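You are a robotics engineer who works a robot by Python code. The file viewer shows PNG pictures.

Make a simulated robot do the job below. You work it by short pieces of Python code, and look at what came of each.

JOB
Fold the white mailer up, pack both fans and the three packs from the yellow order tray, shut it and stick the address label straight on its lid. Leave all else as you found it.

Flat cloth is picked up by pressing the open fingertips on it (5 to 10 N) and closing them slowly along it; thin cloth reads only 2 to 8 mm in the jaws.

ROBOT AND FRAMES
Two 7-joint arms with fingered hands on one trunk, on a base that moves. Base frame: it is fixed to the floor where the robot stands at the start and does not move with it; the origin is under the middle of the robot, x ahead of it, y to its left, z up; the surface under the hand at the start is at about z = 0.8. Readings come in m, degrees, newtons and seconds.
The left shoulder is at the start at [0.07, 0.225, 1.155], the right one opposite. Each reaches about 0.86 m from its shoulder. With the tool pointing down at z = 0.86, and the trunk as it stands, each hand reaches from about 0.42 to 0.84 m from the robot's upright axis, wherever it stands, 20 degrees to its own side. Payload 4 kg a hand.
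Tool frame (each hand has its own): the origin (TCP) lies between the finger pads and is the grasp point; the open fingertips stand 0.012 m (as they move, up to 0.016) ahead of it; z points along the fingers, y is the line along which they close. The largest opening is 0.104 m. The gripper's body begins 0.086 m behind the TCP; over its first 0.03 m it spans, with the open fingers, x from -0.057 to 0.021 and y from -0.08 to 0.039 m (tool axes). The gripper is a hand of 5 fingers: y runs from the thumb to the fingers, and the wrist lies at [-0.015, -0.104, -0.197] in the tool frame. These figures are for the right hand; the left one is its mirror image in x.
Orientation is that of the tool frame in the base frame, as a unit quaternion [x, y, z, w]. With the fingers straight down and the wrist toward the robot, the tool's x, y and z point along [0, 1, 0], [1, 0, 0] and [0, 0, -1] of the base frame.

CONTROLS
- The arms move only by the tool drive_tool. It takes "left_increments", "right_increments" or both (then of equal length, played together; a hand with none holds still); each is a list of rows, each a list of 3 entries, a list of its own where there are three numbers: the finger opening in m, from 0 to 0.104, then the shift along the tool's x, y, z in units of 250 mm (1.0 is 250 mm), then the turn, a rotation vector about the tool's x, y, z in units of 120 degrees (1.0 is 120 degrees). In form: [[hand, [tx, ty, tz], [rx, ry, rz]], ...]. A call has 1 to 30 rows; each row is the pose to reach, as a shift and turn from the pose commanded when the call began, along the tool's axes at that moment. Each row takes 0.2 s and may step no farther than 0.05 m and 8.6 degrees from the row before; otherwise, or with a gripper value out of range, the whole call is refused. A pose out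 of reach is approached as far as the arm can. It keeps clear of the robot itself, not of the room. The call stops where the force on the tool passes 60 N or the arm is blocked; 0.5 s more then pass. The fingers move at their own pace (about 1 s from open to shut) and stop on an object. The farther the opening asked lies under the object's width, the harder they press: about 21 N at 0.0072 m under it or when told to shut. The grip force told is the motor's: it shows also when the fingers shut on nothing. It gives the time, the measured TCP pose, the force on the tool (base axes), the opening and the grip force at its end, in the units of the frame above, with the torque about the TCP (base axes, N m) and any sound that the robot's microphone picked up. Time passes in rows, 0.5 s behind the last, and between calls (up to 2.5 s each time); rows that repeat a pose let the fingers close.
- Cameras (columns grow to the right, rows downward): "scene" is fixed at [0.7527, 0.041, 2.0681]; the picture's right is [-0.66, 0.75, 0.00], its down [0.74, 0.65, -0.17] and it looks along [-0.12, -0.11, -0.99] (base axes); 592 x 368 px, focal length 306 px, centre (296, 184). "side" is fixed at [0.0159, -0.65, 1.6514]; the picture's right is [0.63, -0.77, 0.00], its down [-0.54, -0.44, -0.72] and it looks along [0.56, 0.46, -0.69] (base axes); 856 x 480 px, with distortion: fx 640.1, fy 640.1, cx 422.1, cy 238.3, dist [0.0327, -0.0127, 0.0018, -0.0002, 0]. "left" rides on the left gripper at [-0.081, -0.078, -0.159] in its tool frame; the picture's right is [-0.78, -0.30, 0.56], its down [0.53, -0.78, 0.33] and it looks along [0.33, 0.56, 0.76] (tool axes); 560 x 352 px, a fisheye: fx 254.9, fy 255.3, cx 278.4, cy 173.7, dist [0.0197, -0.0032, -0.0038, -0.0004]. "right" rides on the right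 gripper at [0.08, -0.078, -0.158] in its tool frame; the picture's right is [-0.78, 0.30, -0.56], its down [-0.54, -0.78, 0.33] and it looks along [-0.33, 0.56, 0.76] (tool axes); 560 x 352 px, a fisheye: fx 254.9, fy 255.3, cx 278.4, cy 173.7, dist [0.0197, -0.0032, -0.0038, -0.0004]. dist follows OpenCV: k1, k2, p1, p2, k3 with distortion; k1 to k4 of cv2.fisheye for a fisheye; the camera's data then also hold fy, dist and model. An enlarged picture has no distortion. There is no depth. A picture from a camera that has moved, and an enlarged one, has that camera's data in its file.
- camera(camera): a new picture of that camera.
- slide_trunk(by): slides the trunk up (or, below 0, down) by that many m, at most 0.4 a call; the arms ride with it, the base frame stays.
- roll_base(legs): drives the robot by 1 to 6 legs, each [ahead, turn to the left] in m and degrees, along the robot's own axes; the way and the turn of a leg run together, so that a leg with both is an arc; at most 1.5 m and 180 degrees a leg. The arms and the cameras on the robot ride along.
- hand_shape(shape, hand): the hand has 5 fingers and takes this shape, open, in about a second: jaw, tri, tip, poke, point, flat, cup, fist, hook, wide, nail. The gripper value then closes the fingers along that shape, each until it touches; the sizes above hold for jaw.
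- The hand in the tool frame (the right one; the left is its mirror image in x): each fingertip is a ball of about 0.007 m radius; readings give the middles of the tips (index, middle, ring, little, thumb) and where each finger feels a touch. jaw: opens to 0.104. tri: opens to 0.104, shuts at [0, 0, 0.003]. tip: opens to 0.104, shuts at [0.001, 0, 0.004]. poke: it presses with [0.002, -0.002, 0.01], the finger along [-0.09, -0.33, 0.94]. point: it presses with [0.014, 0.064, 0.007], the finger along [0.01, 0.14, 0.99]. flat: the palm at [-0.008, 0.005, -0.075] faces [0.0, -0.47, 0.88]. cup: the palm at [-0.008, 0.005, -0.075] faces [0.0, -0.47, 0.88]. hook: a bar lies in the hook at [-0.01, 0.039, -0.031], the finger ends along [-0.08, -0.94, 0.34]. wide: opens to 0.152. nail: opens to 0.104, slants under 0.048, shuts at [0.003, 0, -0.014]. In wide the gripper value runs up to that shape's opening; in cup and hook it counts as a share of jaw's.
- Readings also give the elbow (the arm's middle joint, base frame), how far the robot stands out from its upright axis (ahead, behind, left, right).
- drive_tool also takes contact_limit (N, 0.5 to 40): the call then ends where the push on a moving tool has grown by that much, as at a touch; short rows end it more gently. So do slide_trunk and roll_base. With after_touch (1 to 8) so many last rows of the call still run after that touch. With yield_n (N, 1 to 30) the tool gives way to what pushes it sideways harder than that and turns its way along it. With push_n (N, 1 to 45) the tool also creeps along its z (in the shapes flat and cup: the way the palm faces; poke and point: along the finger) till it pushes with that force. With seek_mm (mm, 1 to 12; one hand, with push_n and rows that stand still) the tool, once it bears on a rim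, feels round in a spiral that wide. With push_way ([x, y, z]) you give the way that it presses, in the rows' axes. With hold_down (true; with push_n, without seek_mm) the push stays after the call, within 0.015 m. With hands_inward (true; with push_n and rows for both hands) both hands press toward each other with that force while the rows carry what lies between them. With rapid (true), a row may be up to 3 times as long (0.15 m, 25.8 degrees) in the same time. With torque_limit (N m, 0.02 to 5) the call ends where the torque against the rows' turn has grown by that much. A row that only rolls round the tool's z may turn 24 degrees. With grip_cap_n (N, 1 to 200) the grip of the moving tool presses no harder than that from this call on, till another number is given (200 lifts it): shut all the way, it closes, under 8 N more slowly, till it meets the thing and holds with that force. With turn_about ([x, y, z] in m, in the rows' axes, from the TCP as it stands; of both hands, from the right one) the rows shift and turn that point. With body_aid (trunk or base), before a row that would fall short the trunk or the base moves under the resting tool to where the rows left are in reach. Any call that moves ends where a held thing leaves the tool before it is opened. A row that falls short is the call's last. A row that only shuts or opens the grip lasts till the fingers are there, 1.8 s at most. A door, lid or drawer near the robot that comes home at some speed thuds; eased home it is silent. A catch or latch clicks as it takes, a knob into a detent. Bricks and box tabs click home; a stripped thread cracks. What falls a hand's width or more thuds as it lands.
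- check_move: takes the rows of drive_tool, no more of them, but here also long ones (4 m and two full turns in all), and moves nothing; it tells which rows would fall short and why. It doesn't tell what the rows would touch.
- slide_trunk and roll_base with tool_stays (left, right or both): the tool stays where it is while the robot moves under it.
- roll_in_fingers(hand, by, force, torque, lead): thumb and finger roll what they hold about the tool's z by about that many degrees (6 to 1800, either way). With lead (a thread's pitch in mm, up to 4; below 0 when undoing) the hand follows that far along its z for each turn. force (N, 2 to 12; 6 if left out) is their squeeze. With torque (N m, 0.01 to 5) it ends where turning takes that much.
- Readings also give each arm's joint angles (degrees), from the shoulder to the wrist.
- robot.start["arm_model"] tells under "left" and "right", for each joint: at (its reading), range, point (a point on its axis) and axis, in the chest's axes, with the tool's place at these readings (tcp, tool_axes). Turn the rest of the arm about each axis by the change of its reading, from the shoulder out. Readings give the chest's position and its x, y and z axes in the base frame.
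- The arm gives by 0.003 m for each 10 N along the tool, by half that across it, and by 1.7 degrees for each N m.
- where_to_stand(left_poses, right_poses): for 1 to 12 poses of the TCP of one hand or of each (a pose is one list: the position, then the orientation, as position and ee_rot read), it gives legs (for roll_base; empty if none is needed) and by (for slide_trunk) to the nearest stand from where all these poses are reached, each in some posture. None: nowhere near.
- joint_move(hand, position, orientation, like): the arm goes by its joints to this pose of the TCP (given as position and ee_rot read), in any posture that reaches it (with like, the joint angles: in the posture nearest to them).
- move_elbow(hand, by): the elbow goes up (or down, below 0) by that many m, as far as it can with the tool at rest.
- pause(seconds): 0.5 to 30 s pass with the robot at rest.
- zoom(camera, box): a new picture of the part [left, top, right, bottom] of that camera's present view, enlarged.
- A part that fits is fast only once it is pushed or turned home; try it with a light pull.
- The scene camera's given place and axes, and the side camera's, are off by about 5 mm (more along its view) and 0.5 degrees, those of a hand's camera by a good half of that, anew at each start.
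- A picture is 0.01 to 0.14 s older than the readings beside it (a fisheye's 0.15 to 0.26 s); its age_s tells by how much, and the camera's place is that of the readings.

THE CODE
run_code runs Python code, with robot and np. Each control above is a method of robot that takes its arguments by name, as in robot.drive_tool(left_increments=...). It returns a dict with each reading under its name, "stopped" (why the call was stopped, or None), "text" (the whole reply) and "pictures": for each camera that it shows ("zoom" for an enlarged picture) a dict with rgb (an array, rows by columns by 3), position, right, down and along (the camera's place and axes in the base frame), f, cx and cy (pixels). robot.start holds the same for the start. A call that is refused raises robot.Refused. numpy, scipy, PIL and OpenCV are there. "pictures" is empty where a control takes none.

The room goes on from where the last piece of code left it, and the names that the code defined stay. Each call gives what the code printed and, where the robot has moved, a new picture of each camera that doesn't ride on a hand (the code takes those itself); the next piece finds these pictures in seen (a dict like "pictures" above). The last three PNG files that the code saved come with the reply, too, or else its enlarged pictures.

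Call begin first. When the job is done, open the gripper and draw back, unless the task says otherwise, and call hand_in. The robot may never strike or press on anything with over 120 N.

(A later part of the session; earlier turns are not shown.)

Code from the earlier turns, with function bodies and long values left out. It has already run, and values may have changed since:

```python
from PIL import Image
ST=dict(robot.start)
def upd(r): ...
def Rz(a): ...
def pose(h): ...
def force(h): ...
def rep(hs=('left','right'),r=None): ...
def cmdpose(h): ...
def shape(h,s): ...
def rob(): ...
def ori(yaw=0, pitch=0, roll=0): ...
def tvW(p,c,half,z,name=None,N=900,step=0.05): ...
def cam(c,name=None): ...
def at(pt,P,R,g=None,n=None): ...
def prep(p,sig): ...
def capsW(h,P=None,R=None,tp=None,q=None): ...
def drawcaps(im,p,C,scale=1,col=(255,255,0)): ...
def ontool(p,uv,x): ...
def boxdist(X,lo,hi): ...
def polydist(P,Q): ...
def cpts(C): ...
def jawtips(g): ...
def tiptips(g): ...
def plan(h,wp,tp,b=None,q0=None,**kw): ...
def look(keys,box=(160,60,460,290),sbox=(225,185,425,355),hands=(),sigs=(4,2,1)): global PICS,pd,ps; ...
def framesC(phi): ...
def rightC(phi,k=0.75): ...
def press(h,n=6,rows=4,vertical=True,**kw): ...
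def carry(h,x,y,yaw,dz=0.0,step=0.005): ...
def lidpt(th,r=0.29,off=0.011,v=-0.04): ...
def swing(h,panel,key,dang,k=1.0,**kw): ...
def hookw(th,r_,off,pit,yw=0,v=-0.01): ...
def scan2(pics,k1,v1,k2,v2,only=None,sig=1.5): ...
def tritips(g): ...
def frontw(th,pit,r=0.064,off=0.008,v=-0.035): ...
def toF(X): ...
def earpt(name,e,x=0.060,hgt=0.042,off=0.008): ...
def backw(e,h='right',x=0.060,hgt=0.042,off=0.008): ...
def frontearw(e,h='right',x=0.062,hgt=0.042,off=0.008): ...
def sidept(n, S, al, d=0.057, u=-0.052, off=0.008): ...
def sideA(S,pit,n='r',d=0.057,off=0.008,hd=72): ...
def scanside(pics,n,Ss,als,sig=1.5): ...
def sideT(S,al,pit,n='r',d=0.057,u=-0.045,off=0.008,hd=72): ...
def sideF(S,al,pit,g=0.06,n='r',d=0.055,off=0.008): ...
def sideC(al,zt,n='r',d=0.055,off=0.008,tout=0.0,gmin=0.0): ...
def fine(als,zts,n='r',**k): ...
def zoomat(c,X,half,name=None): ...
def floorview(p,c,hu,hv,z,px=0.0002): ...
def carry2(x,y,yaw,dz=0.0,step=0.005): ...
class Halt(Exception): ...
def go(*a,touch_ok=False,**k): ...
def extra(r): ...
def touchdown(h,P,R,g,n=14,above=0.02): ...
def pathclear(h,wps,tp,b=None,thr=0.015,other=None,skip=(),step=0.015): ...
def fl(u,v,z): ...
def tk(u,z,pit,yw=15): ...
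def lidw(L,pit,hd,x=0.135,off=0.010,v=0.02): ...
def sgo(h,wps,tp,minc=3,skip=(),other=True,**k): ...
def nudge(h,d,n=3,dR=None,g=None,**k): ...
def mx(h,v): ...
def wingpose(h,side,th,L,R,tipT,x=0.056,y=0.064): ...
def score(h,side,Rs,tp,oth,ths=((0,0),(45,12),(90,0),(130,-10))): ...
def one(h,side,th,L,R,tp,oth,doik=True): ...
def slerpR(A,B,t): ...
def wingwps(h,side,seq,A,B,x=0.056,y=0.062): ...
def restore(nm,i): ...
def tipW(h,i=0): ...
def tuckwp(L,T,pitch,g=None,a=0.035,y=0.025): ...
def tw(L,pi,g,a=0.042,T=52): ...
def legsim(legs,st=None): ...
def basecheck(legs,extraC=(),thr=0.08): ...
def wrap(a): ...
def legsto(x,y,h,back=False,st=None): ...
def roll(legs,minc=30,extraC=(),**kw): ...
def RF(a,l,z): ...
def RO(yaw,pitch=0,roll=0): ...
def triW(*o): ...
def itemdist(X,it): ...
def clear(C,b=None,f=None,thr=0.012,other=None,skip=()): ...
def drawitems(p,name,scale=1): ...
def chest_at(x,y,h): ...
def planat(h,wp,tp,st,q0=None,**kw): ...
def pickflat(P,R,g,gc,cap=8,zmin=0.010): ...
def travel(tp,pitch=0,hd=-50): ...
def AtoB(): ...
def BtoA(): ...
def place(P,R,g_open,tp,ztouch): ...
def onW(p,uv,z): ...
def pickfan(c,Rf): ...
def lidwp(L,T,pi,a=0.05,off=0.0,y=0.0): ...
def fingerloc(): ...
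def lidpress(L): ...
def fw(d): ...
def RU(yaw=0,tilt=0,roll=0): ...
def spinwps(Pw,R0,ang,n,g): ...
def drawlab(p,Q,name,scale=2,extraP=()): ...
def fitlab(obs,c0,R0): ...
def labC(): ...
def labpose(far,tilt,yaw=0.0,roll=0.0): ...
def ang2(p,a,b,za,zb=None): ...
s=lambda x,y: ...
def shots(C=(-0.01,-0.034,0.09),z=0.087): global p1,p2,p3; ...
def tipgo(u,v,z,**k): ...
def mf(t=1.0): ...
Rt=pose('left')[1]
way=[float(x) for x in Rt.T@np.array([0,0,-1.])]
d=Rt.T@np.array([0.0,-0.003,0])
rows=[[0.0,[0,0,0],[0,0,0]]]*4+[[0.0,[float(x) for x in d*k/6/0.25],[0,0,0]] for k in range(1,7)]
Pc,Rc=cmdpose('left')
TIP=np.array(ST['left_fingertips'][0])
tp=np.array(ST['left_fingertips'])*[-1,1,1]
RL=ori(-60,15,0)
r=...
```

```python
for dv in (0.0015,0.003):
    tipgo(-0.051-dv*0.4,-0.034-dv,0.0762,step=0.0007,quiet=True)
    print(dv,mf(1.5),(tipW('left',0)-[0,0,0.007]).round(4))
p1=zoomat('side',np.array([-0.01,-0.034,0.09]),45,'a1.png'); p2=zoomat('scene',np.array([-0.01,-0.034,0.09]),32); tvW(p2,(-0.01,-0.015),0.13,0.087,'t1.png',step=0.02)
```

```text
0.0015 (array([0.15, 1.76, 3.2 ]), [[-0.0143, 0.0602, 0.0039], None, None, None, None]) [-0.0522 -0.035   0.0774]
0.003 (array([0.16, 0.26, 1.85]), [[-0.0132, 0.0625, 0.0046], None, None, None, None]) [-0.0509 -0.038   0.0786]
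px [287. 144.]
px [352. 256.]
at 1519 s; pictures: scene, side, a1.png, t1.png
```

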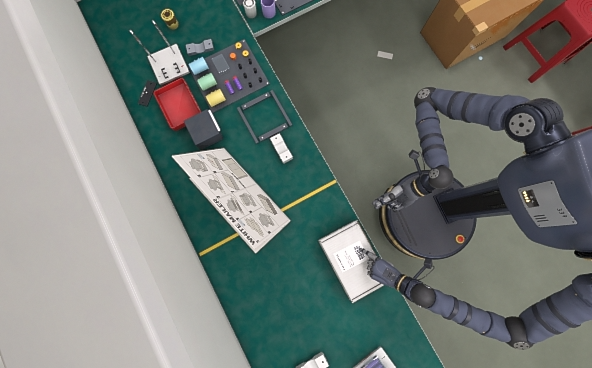

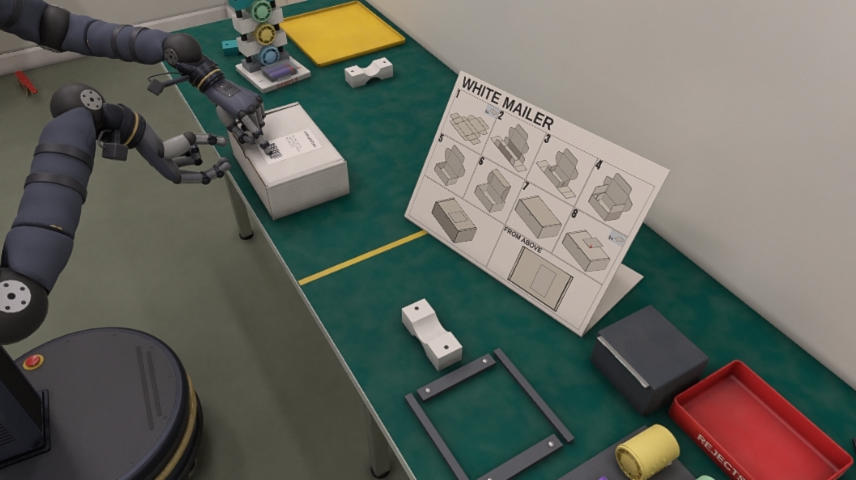

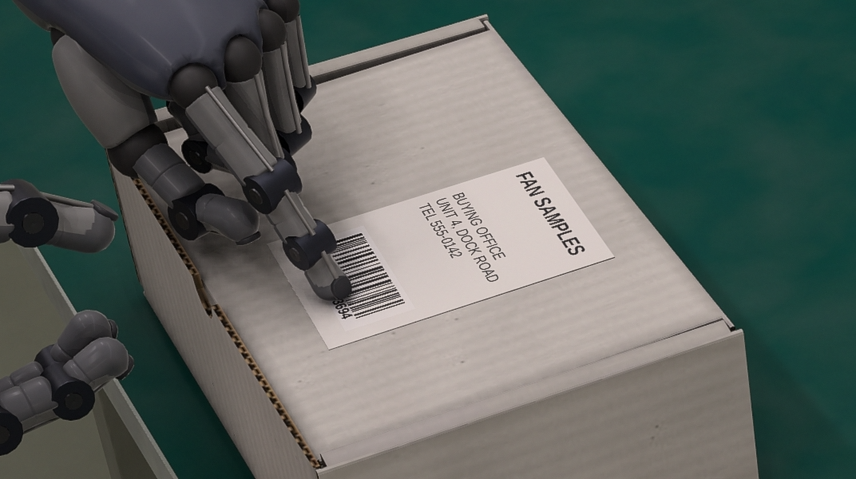

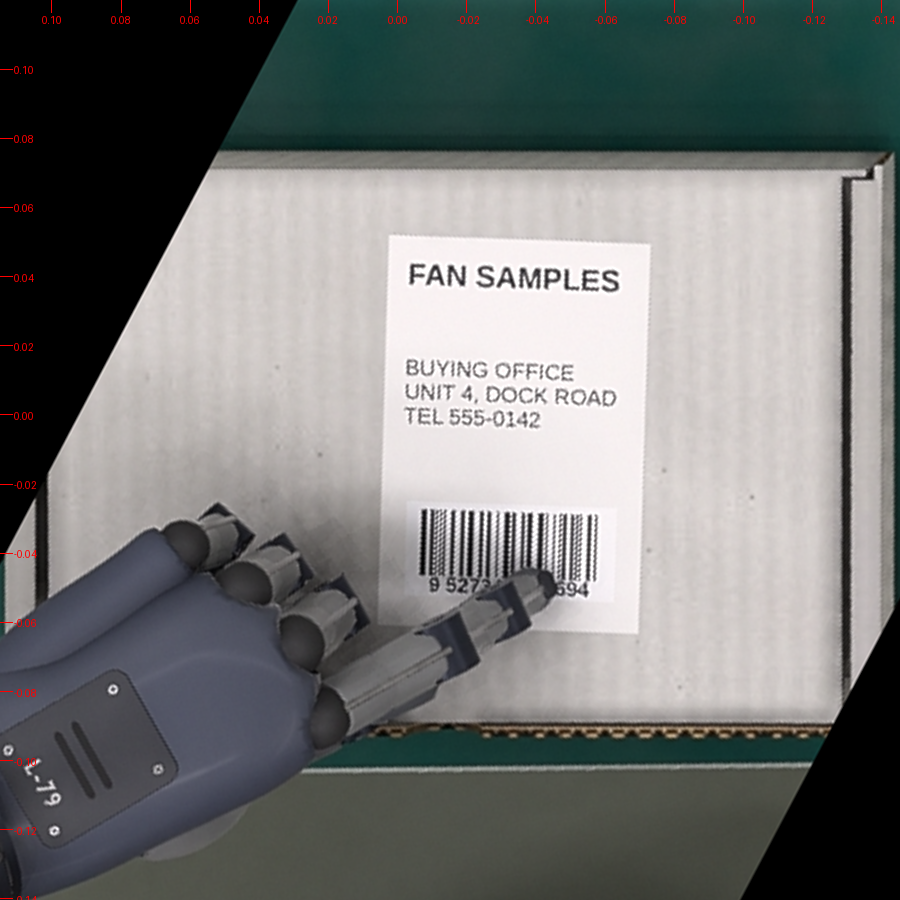

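```python
tipgo(-0.051,-0.036,0.10,step=0.008,quiet=True)
sgo('left',[at(TIP,[0.041,-0.05,0.10+0.007],RL,0.0)],tp,minc=5)
tipgo(0.041,-0.05,0.087,step=0.004,quiet=True)
for z in np.arange(0.085,0.076,-0.001):
    r=tipgo(0.041,-0.05,z,step=0.002,quiet=True)
    f,t=mf(0.7); print(round(z,4),(tipW('left',0)-[0,0,0.007]).round(4),f,t is not None)
    if t is not None and f[2]>2.0: break
zc=z
for dv in (0.0015,0.003,0.0045,0.006):
    tipgo(0.041-dv*0.5,-0.05+dv,zc,step=0.0007,quiet=True)
    print(dv,mf(1.0),(tipW('left',0)-[0,0,0.007]).round(4))
p1=zoomat('side',np.array([-0.01,-0.034,0.09]),45,'a1.png'); p2=zoomat('scene',np.array([-0.01,-0.034,0.09]),32); tvW(p2,(-0.01,-0.015),0.13,0.087,'t1.png',step=0.02)
```

```text
left path 7 {}
left p [0.0232 0.0091 0.0918] z [ 0.13 -0.22 -0.97] y [ 0.48 -0.84  0.26] F [ 0.  -0.1 -0.5] w 0.096 gf 0.0 q [47.7, 17.8, -52.7, 67.7, 67.3, -42.9, -28.4]
0.085 [ 0.0431 -0.0492  0.0872] [-0.15 -0.   -0.13] False
0.084 [ 0.0418 -0.0484  0.0854] [ 0.15  0.15 -0.16] False
0.083 [ 0.0403 -0.0506  0.0839] [-0.38  0.01  0.23] False
0.082 [ 0.042  -0.0488  0.083 ] [-0.07 -0.24  0.28] False
0.081 [ 0.0416 -0.0501  0.0821] [-0.03 -0.    0.17] True
0.08 [ 0.0411 -0.0494  0.0829] [-0.15  0.28  0.09] True
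0.079 [ 0.0423 -0.0491  0.0808] [-1.05  0.74  2.74] True
0.0015 (array([ 0.63, -0.72,  2.77]), [[-0.0133, 0.0617, 0.0044], None, None, None, None]) [ 0.0427 -0.0486  0.0817]
0.003 (array([ 1.15, -1.03,  3.55]), [[-0.0136, 0.0596, 0.0049], None, None, None, None]) [ 0.038  -0.0444  0.0827]
0.0045 (array([-1.69, -0.15,  3.96]), [[-0.0121, 0.0607, 0.0054], None, None, None, None]) [ 0.0384 -0.046   0.0806]
0.006 (array([ 0.36, -1.4 ,  2.87]), [[-0.0128, 0.0603, 0.005], None, None, None, None]) [ 0.0374 -0.0416  0.0818]
px [287. 144.]
px [352. 256.]
at 1541 s; pictures: scene, side, a1.png, t1.png
```

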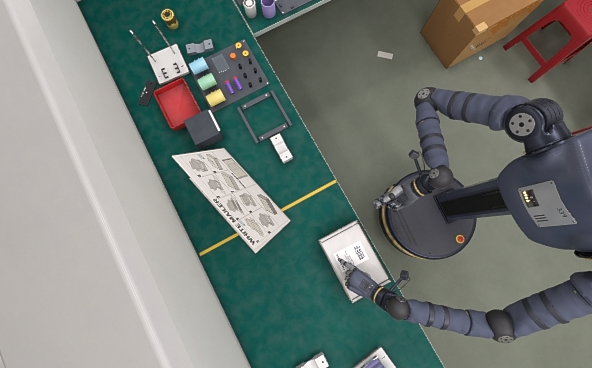

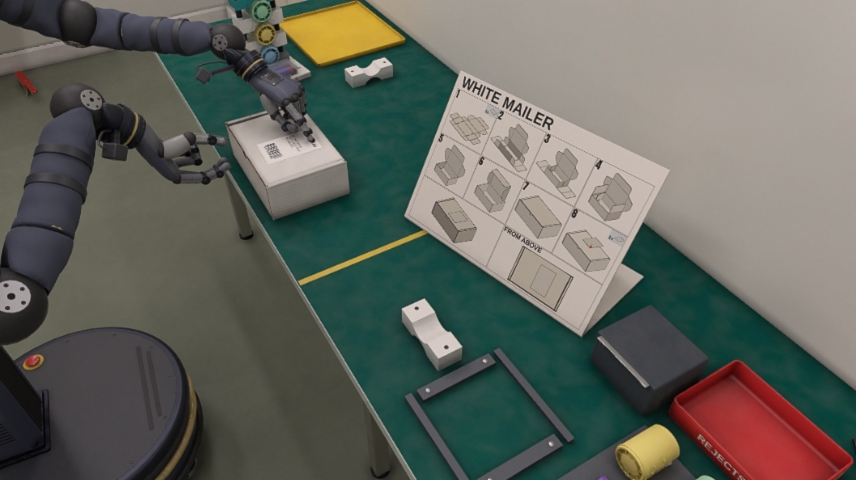

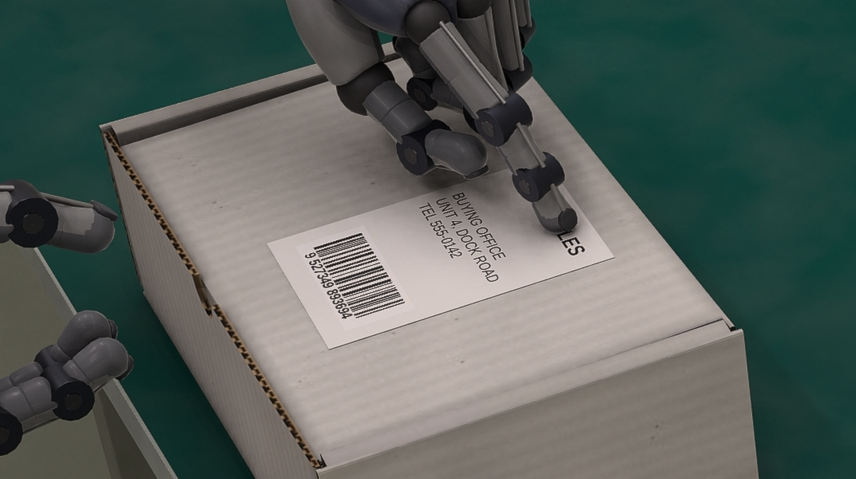

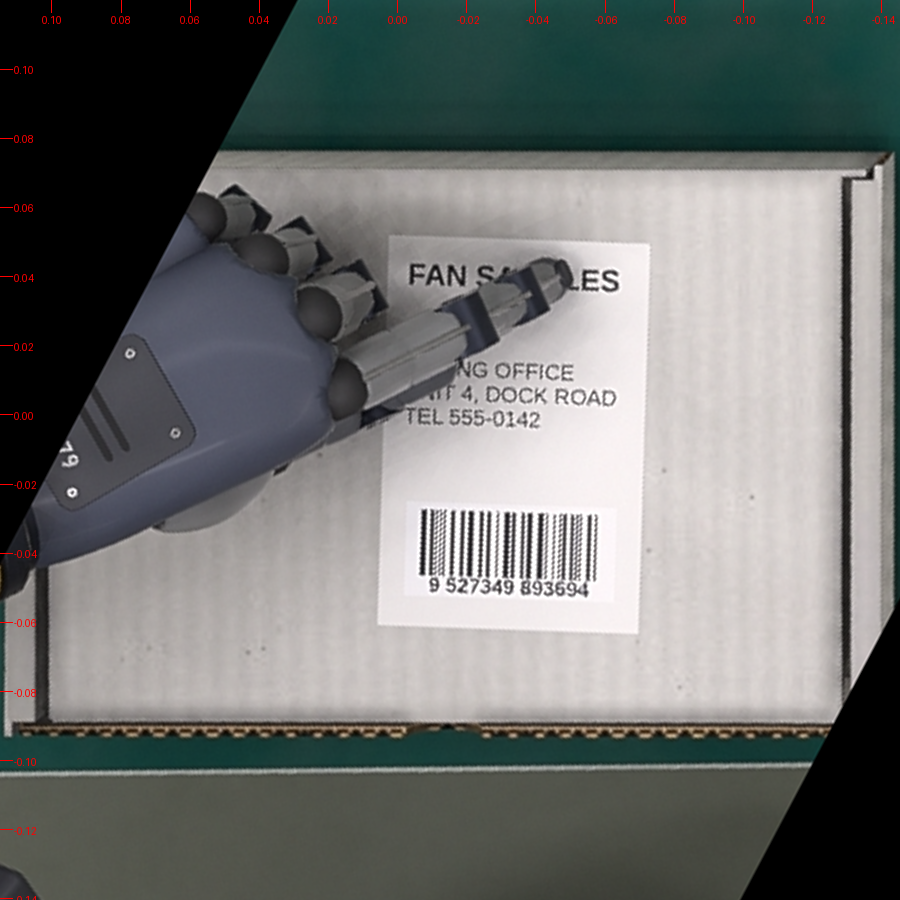

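```python
tipgo(0.038,-0.044,0.135,step=0.012,quiet=True)
shape('left','poke')
TIP=np.array([-0.0019,0.003,0.0038]); RL=ori(-60,14,0); tp=np.array(ST['left_fingertips'])*[-1,1,1]
LC=np.array([-0.0055,-0.0334]); Ry2=Rz(-1.85)[:2,:2]
def lp(a,b): return LC+Ry2@np.array([a,b])
def lidz(u): return 0.0803+(u+0.052)*0.035
s0=lp(0.047,0.027)
sgo('left',[at(TIP,[s0[0],s0[1],0.10+0.007],RL,0.0)],tp,minc=5)
r=tipgo(s0[0],s0[1],lidz(s0[0])-0.004,step=0.002,contact_limit=3,touch_ok=True)
def rub(pts,n=6,step=0.008):
    Rt=pose('left')[1]; way=[float(x) for x in Rt.T@np.array([0,0,-1.])]
    cur=tipW('left',0); rows=[[0.0,[0,0,0],[0,0,0]]]*5; a=cur[:2]
    for b in pts:
        m=max(1,int(np.ceil(np.linalg.norm(b-a)/step)))
        for k in range(1,m+1):
            x=a+(b-a)*k/m; d=np.array([x[0]-cur[0],x[1]-cur[1],lidz(x[0])-lidz(cur[0])])
            rows.append([0.0,[float(y) for y in Rt.T@d/0.25],[0,0,0]])
        a=b
    rows+= [rows[-1]]*2
    assert len(rows)<=30,len(rows)
    r=upd(robot.drive_tool(left_increments=rows,push_n=n,push_way=way)); print(len(rows),extra(r),r['stopped'],force('left').round(1),(tipW('left',0)-[0,0,0.007]).round(4))
    if r['stopped']: raise Halt(r['stopped'])
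rub([lp(-0.047,0.027)],6,0.005)
shots()
```

```text
left path 3 {}
left p [ 0.0417 -0.002   0.1114] z [ 0.12 -0.21 -0.97] y [ 0.48 -0.84  0.24] F [-0.   0.4 -1.1] w 0.0002 gf 0.1 q [52.2, 14.6, -53.2, 62.4, 68.6, -44.9, -29.1]
  > stopped in row 11 (left hand): the force on the tool changed by as much as was asked; the commanded pose now lies on the row's line, as far along as the tool got
  STOPPED stopped in row 11 (left hand): the force on the tool changed by as much as was asked; the commanded pose now lies on the row's line, as far along as the tool got
left p [ 0.0431 -0.0042  0.0935] z [ 0.13 -0.21 -0.97] y [ 0.49 -0.84  0.24] F [ 0.2 -0.7 -0.2] w 0.0002 gf 0.1 q [51.2, 13.4, -53.0, 59.5, 69.3, -43.3, -31.9]
26 left_mean force: [2.04, -1.29, 6.6] | left_touch: [[-0.0055, 0.0039, 0.0106], -, -, -, -] | right_mean force: [-0.23, 0.33, 0.25] None [ 3.1 -0.8  6.5] [-0.0477 -0.008   0.082 ]
px [287. 144.]
px [352. 256.]
at 1553 s; pictures: scene, side, a1.png, t1.png, a3.png
```

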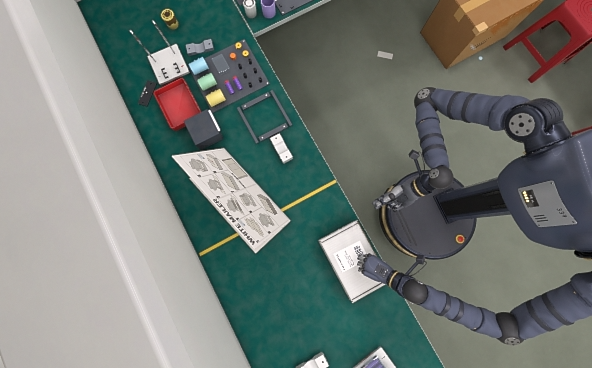

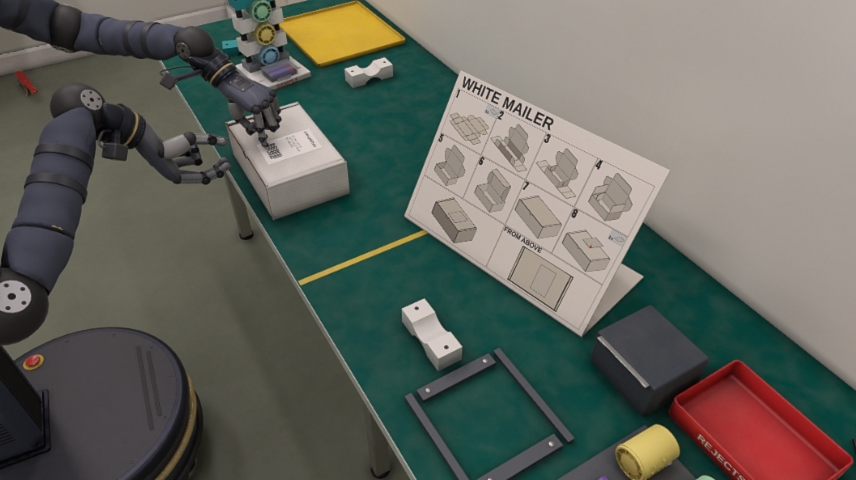

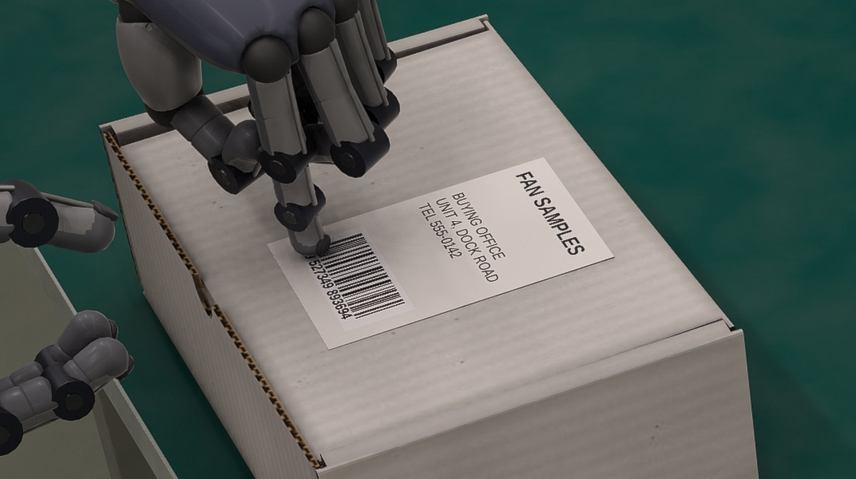

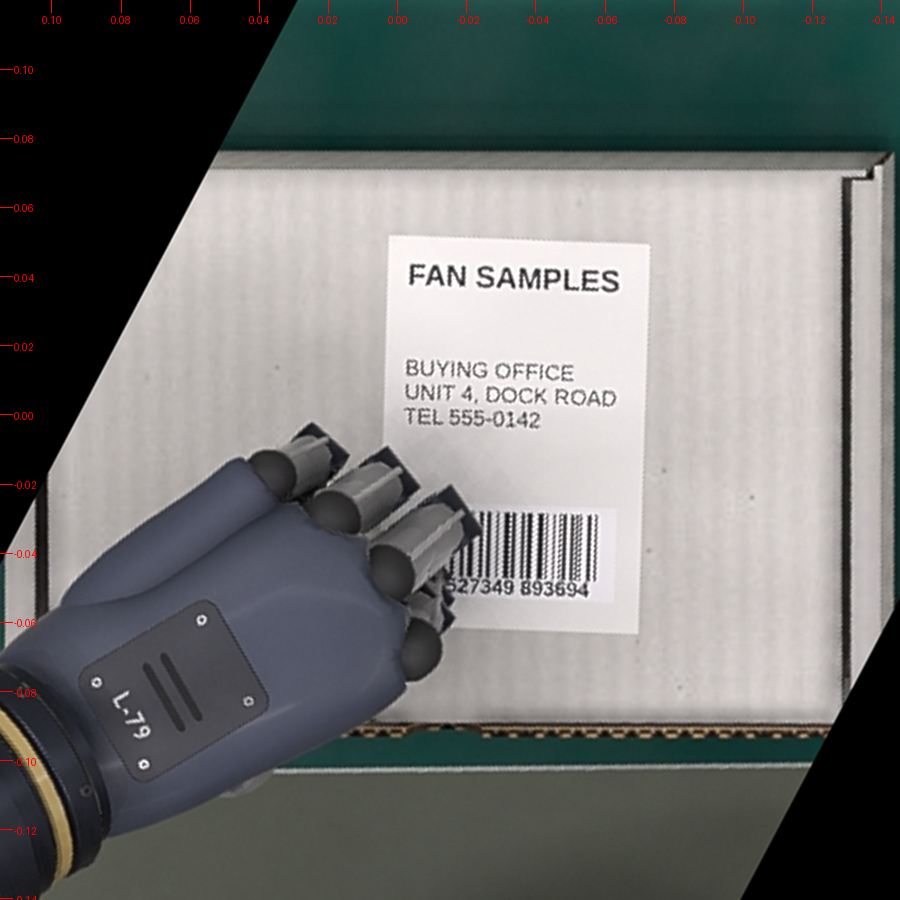

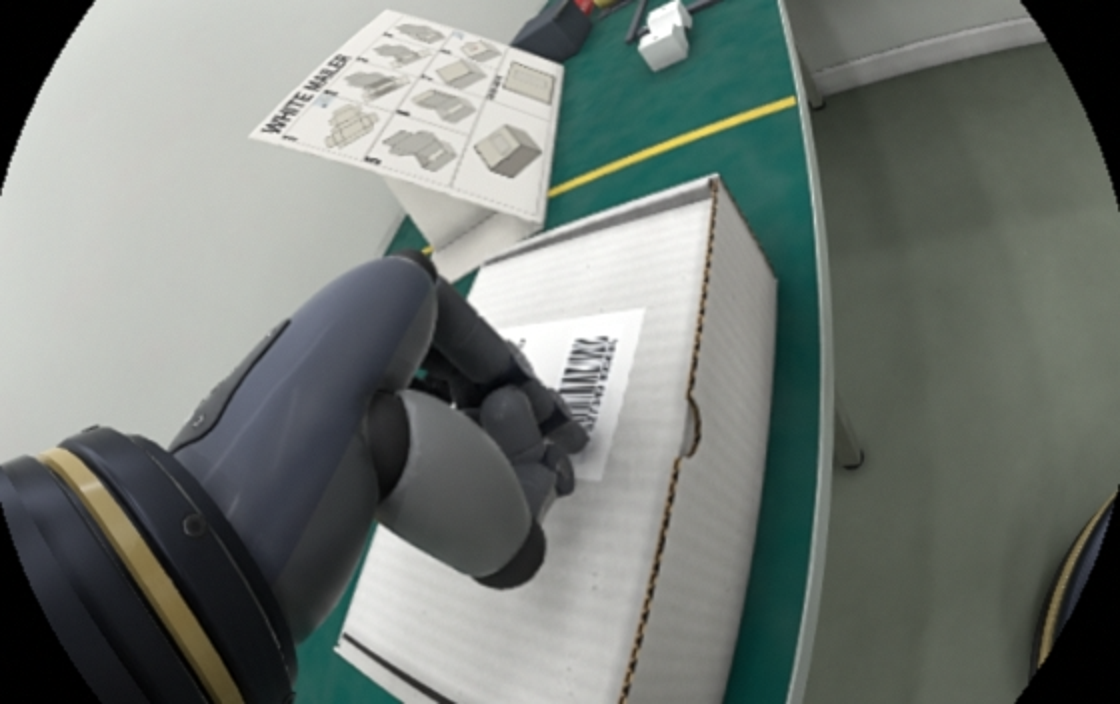

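```python
def lift(dz=0.014):
    t=tipW('left',0); tipgo(t[0],t[1],lidz(t[0])+dz,step=0.006,quiet=True)
def land(x):
    tipgo(x[0],x[1],lidz(x[0])+0.014,step=0.02,quiet=True)
    tipgo(x[0],x[1],lidz(x[0])+0.004,step=0.005,quiet=True)
    r=go(left=[at(TIP,[x[0],x[1],lidz(x[0])-0.003+0.007],RL,0.0)],step=0.002,contact_limit=3,touch_ok=True,quiet=True)
for b in (0.0135,0,-0.0135,-0.027):
    lift(); land(lp(0.047,b)); rub([lp(-0.051,b)],6,0.005)
lift(); land(lp(0,0))
Rt=pose('left')[1]; way=[float(x) for x in Rt.T@np.array([0,0,-1.])]
r=upd(robot.drive_tool(left_increments=[[0.0,[0,0,0],[0,0,0]]]*15,push_n=11,push_way=way)); print(extra(r),r['stopped']); rep('left')
lift(0.05)
shots()
```

```text
STOPPED stopped in row 4 (left hand): the force on the tool changed by as much as was asked; the commanded pose now lies on the row's line, as far along as the tool got
27 left_mean force: [1.12, -0.97, 5.91] | left_touch: [[-0.0056, 0.0046, 0.0112], -, -, -, -] | right_mean force: [0.05, 0.17, 0.29] None [ 1.7 -0.8  5.7] [-0.0538 -0.0191  0.0801]
  STOPPED stopped in row 4 (left hand): the force on the tool changed by as much as was asked; the commanded pose now lies on the row's line, as far along as the tool got
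27 left_mean force: [1.83, -1.44, 6.09] | left_touch: [[-0.0038, 0.0058, 0.0108], -, -, -, -] | right_mean force: [0.08, 0.26, 0.17] None [ 2.1 -1.8  5.2] [-0.0559 -0.0336  0.0813]
  STOPPED stopped in row 4 (left hand): the force on the tool changed by as much as was asked; the commanded pose now lies on the row's line, as far along as the tool got
27 left_mean force: [1.44, -0.79, 6.32] | left_touch: [[-0.0053, 0.0016, 0.0109], -, -, -, -] | right_mean force: [-0.07, -0.34, 0.05] None [0.5 0.2 7.5] [-0.0562 -0.0462  0.0808]
  STOPPED stopped in row 4 (left hand): the force on the tool changed by as much as was asked; the commanded pose now lies on the row's line, as far along as the tool got
27 left_mean force: [2.22, -0.71, 5.22] | left_touch: [[-0.0045, 0.0043, 0.0102], -, -, -, -] | right_mean force: [-0.03, -0.23, -0.18] None [2.2 0.5 4.6] [-0.0566 -0.0579  0.08  ]
  STOPPED stopped in row 4 (left hand): the force on the tool changed by as much as was asked; the commanded pose now lies on the row's line, as far along as the tool got
left_mean force: [0.67, 0.98, 9.92] | left_touch: [[-0.0047, 0.0047, 0.0094], -, -, -, -] | right_mean force: [0.15, -0.08, 0.11] None
left p [-0.0068 -0.028   0.0914] z [ 0.12 -0.22 -0.97] y [ 0.48 -0.84  0.25] F [-1.9  3.3 10.8] w 0.0002 gf 0.0 q [44.0, 13.2, -49.7, 71.6, 56.6, -45.9, -21.6]
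px [287. 144.]
px [352. 256.]
at 1607 s; pictures: scene, side, a1.png, t1.png, a3.png
```

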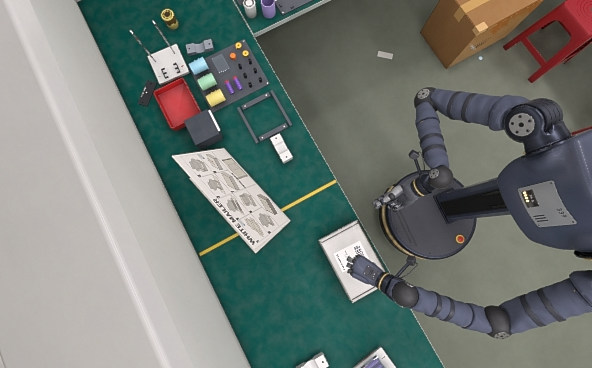

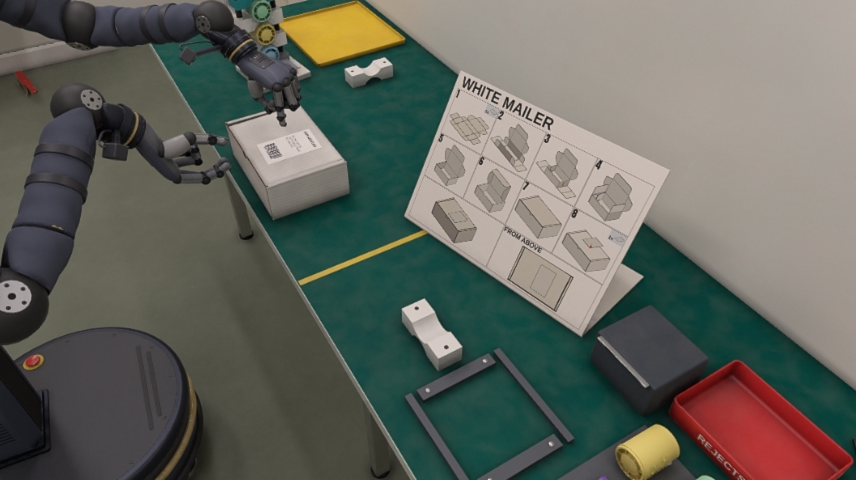

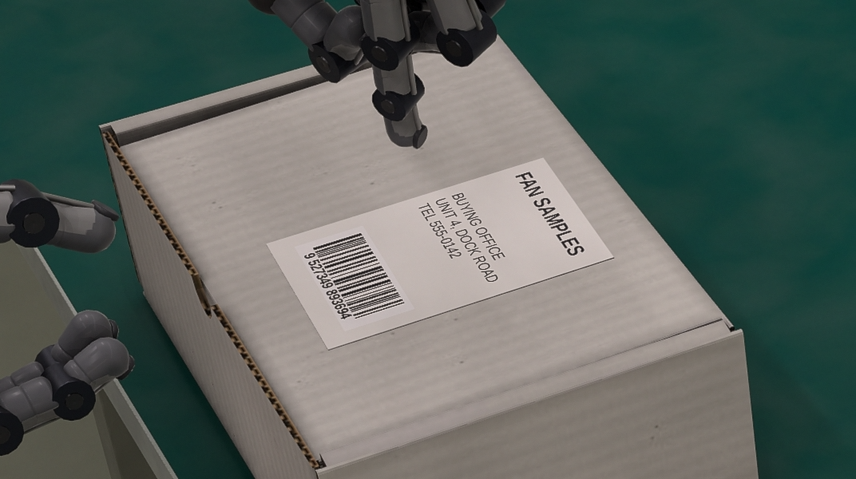

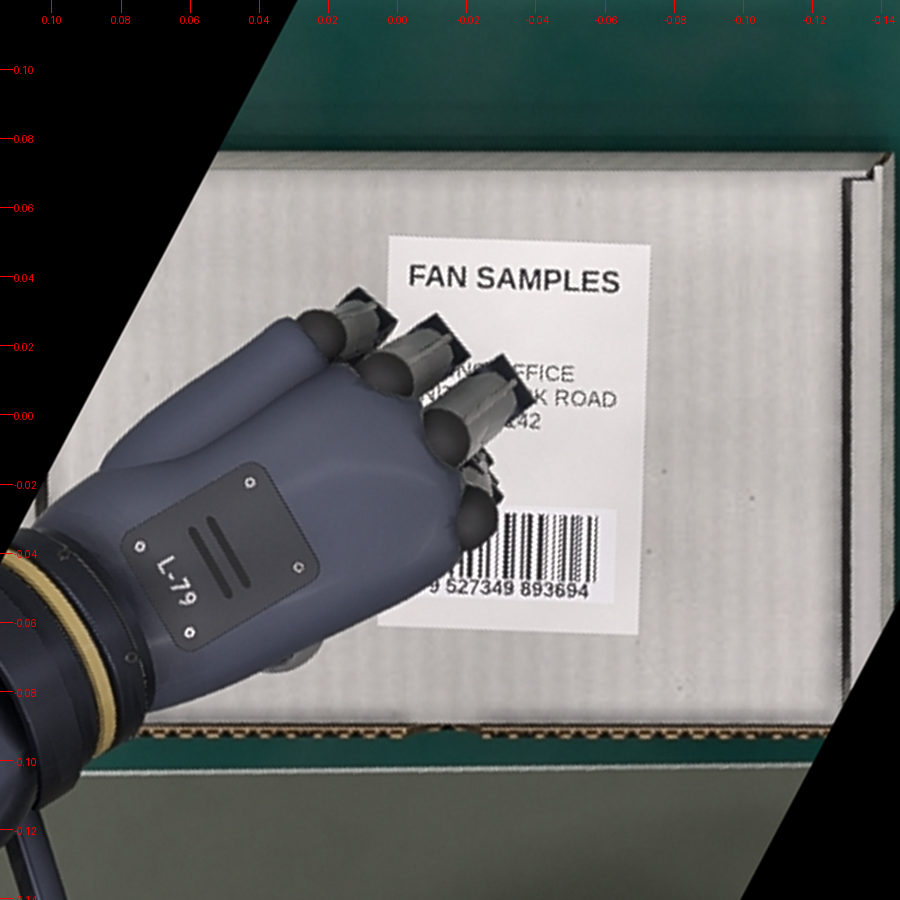

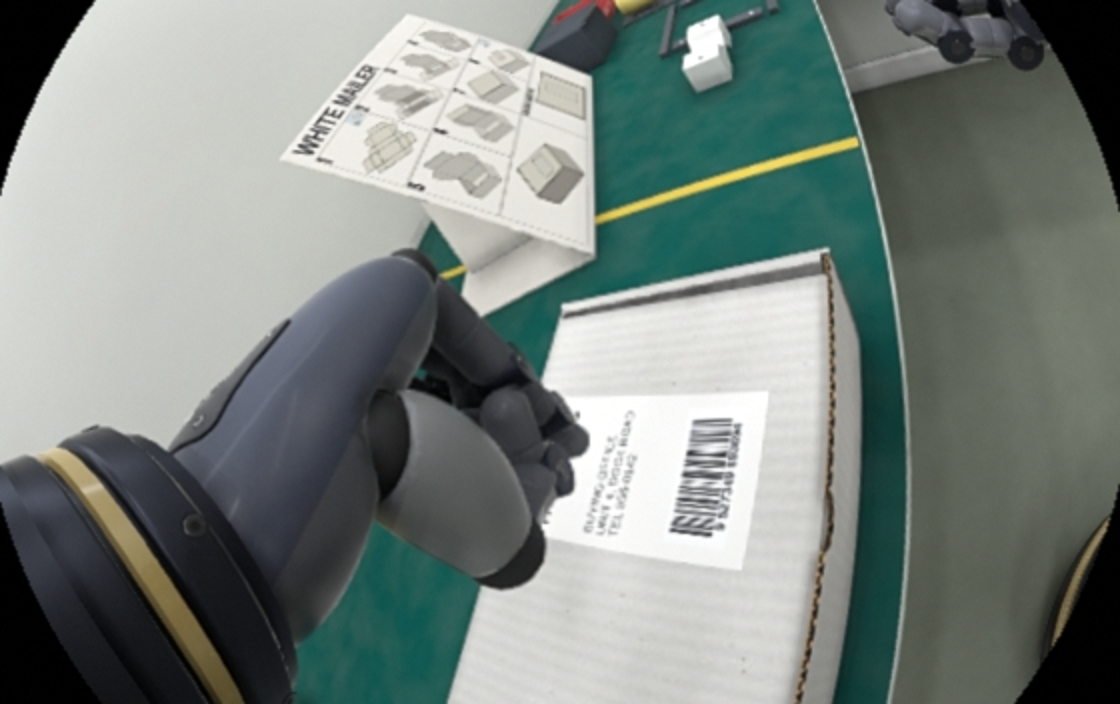

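```python
sgo('left',[(np.array([-0.03,0.02,0.19]),ori(-55,5,0),0.0),(np.array([-0.16,0.25,0.21]),ori(-25,0,0),0.0)],tp,minc=8)
shape('left','jaw'); shape('right','jaw')
r=upd(robot.pause(seconds=5))
rep('left'); rep('right')
look(['x','y','yaw','L','F','B'])
p1=zoomat('side',np.array([-0.01,-0.013,0.05]),62,'a1.png'); p2=zoomat('scene',np.array([-0.01,-0.013,0.08]),45); tvW(p2,(-0.01,-0.013),0.15,0.085,'t1.png',step=0.02)
```

```text
left path 23 {}
left p [-0.1594  0.2495  0.208 ] z [ 0.   -0.01 -1.  ] y [ 0.91 -0.42  0.  ] F [ 0.9  0.  -0.2] w 0.0002 gf 0.1 q [23.9, 59.8, -27.4, 132.6, 49.5, -76.0, 31.9]
left p [-0.1592  0.2494  0.2078] z [ 0. -0. -1.] y [ 0.9  -0.43  0.  ] F [-0.2 -0.2  0.7] w 0.1022 gf 0.0 q [24.0, 59.7, -27.5, 132.5, 49.5, -76.1, 31.8]
right p [-0.1584 -0.1611  0.2001] z [ 0.99  0.   -0.17] y [-0.17  0.   -0.99] F [ 0.  -0.3 -0.5] w 0.1037 gf 0.1 q [20.8, 43.8, -45.1, 136.6, 12.5, -86.1, -125.3]
{'x': -0.0119, 'y': -0.0135, 'yaw': -0.1, 'L': 91.8, 'F': 90.8, 'B': 90.0} 865
px [286. 155.]
px [355. 261.]
at 1617 s; pictures: scene, side, z1.png, a1.png, t1.png
```

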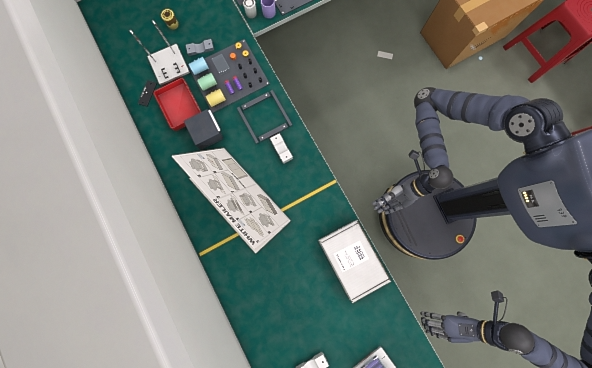

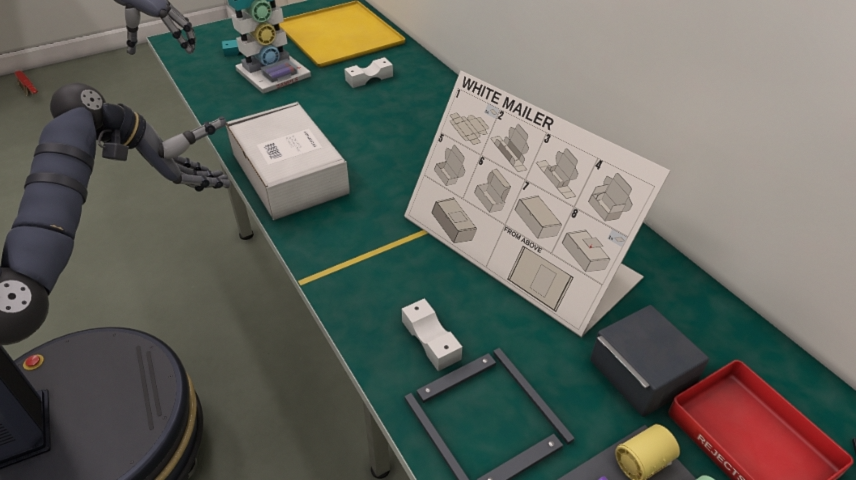

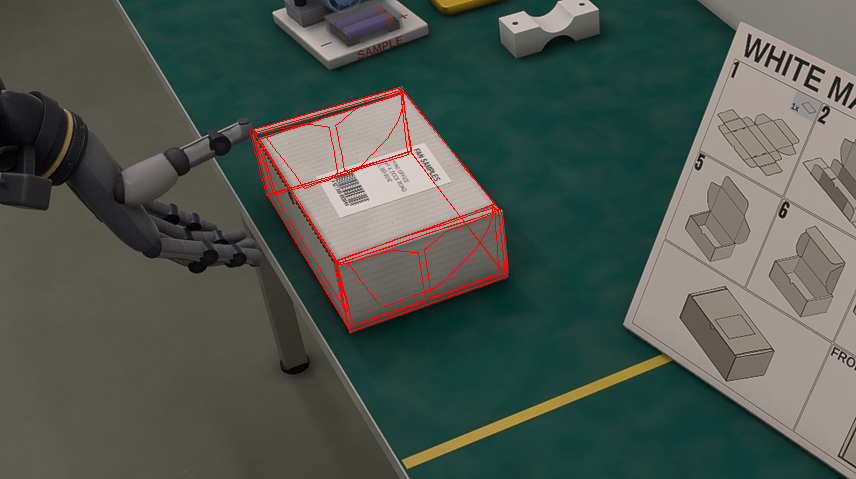

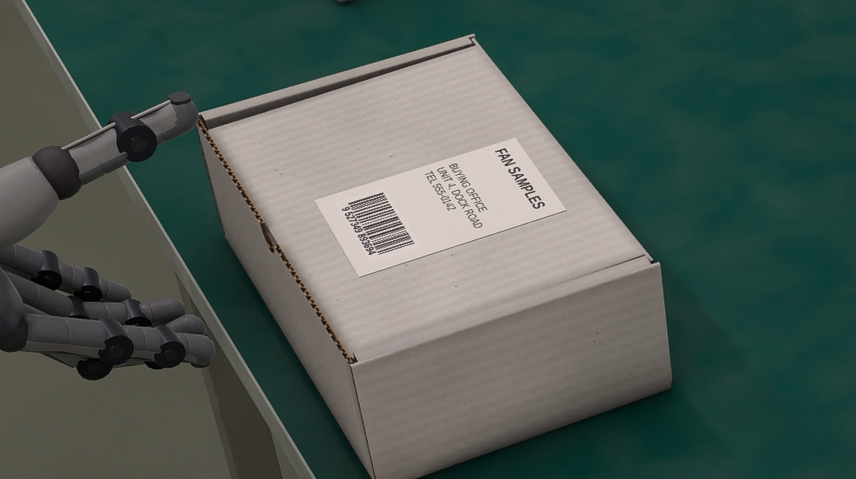

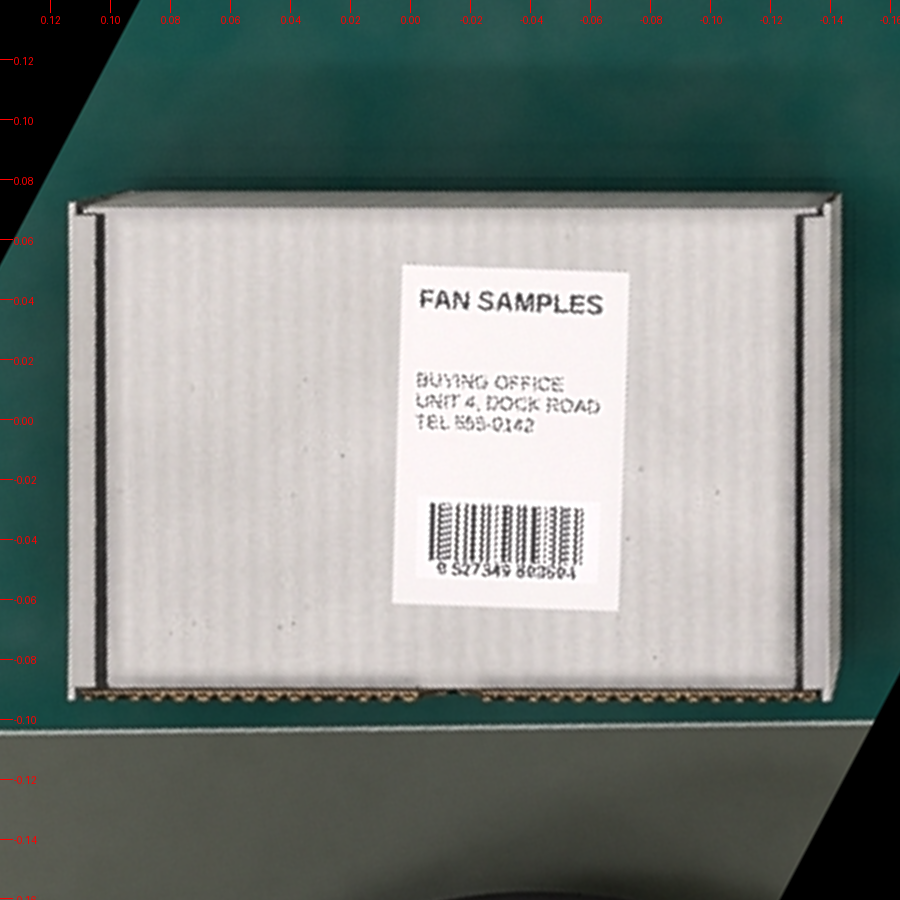

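```python
print(rob())
r=roll([[-0.2,0]])
print(rob())
r=upd(robot.pause(seconds=3))
a=cam('scene'); b=cam('side')
s0=robot.start['pictures']
Image.fromarray(np.vstack([s0['scene']['rgb'],a['rgb']])).resize((1184,1472),Image.BICUBIC).save('c1.png')
Image.fromarray(np.vstack([s0['side']['rgb'],b['rgb']])).save('c2.png')
p1=zoomat('side',np.array([-0.01,-0.013,0.05]),62,'a1.png')
```

```text
(array([-0.6237,  0.0613]), -5.399999999999999)
base end [-0.823  0.08  -5.4  ] max u -0.624 {}
robot (array([-0.8227,  0.0794]), -5.0) None 
(array([-0.8227,  0.0794]), -5.0)
px [286. 155.]
at 1622 s; pictures: scene, side, c1.png, c2.png, a1.png
```

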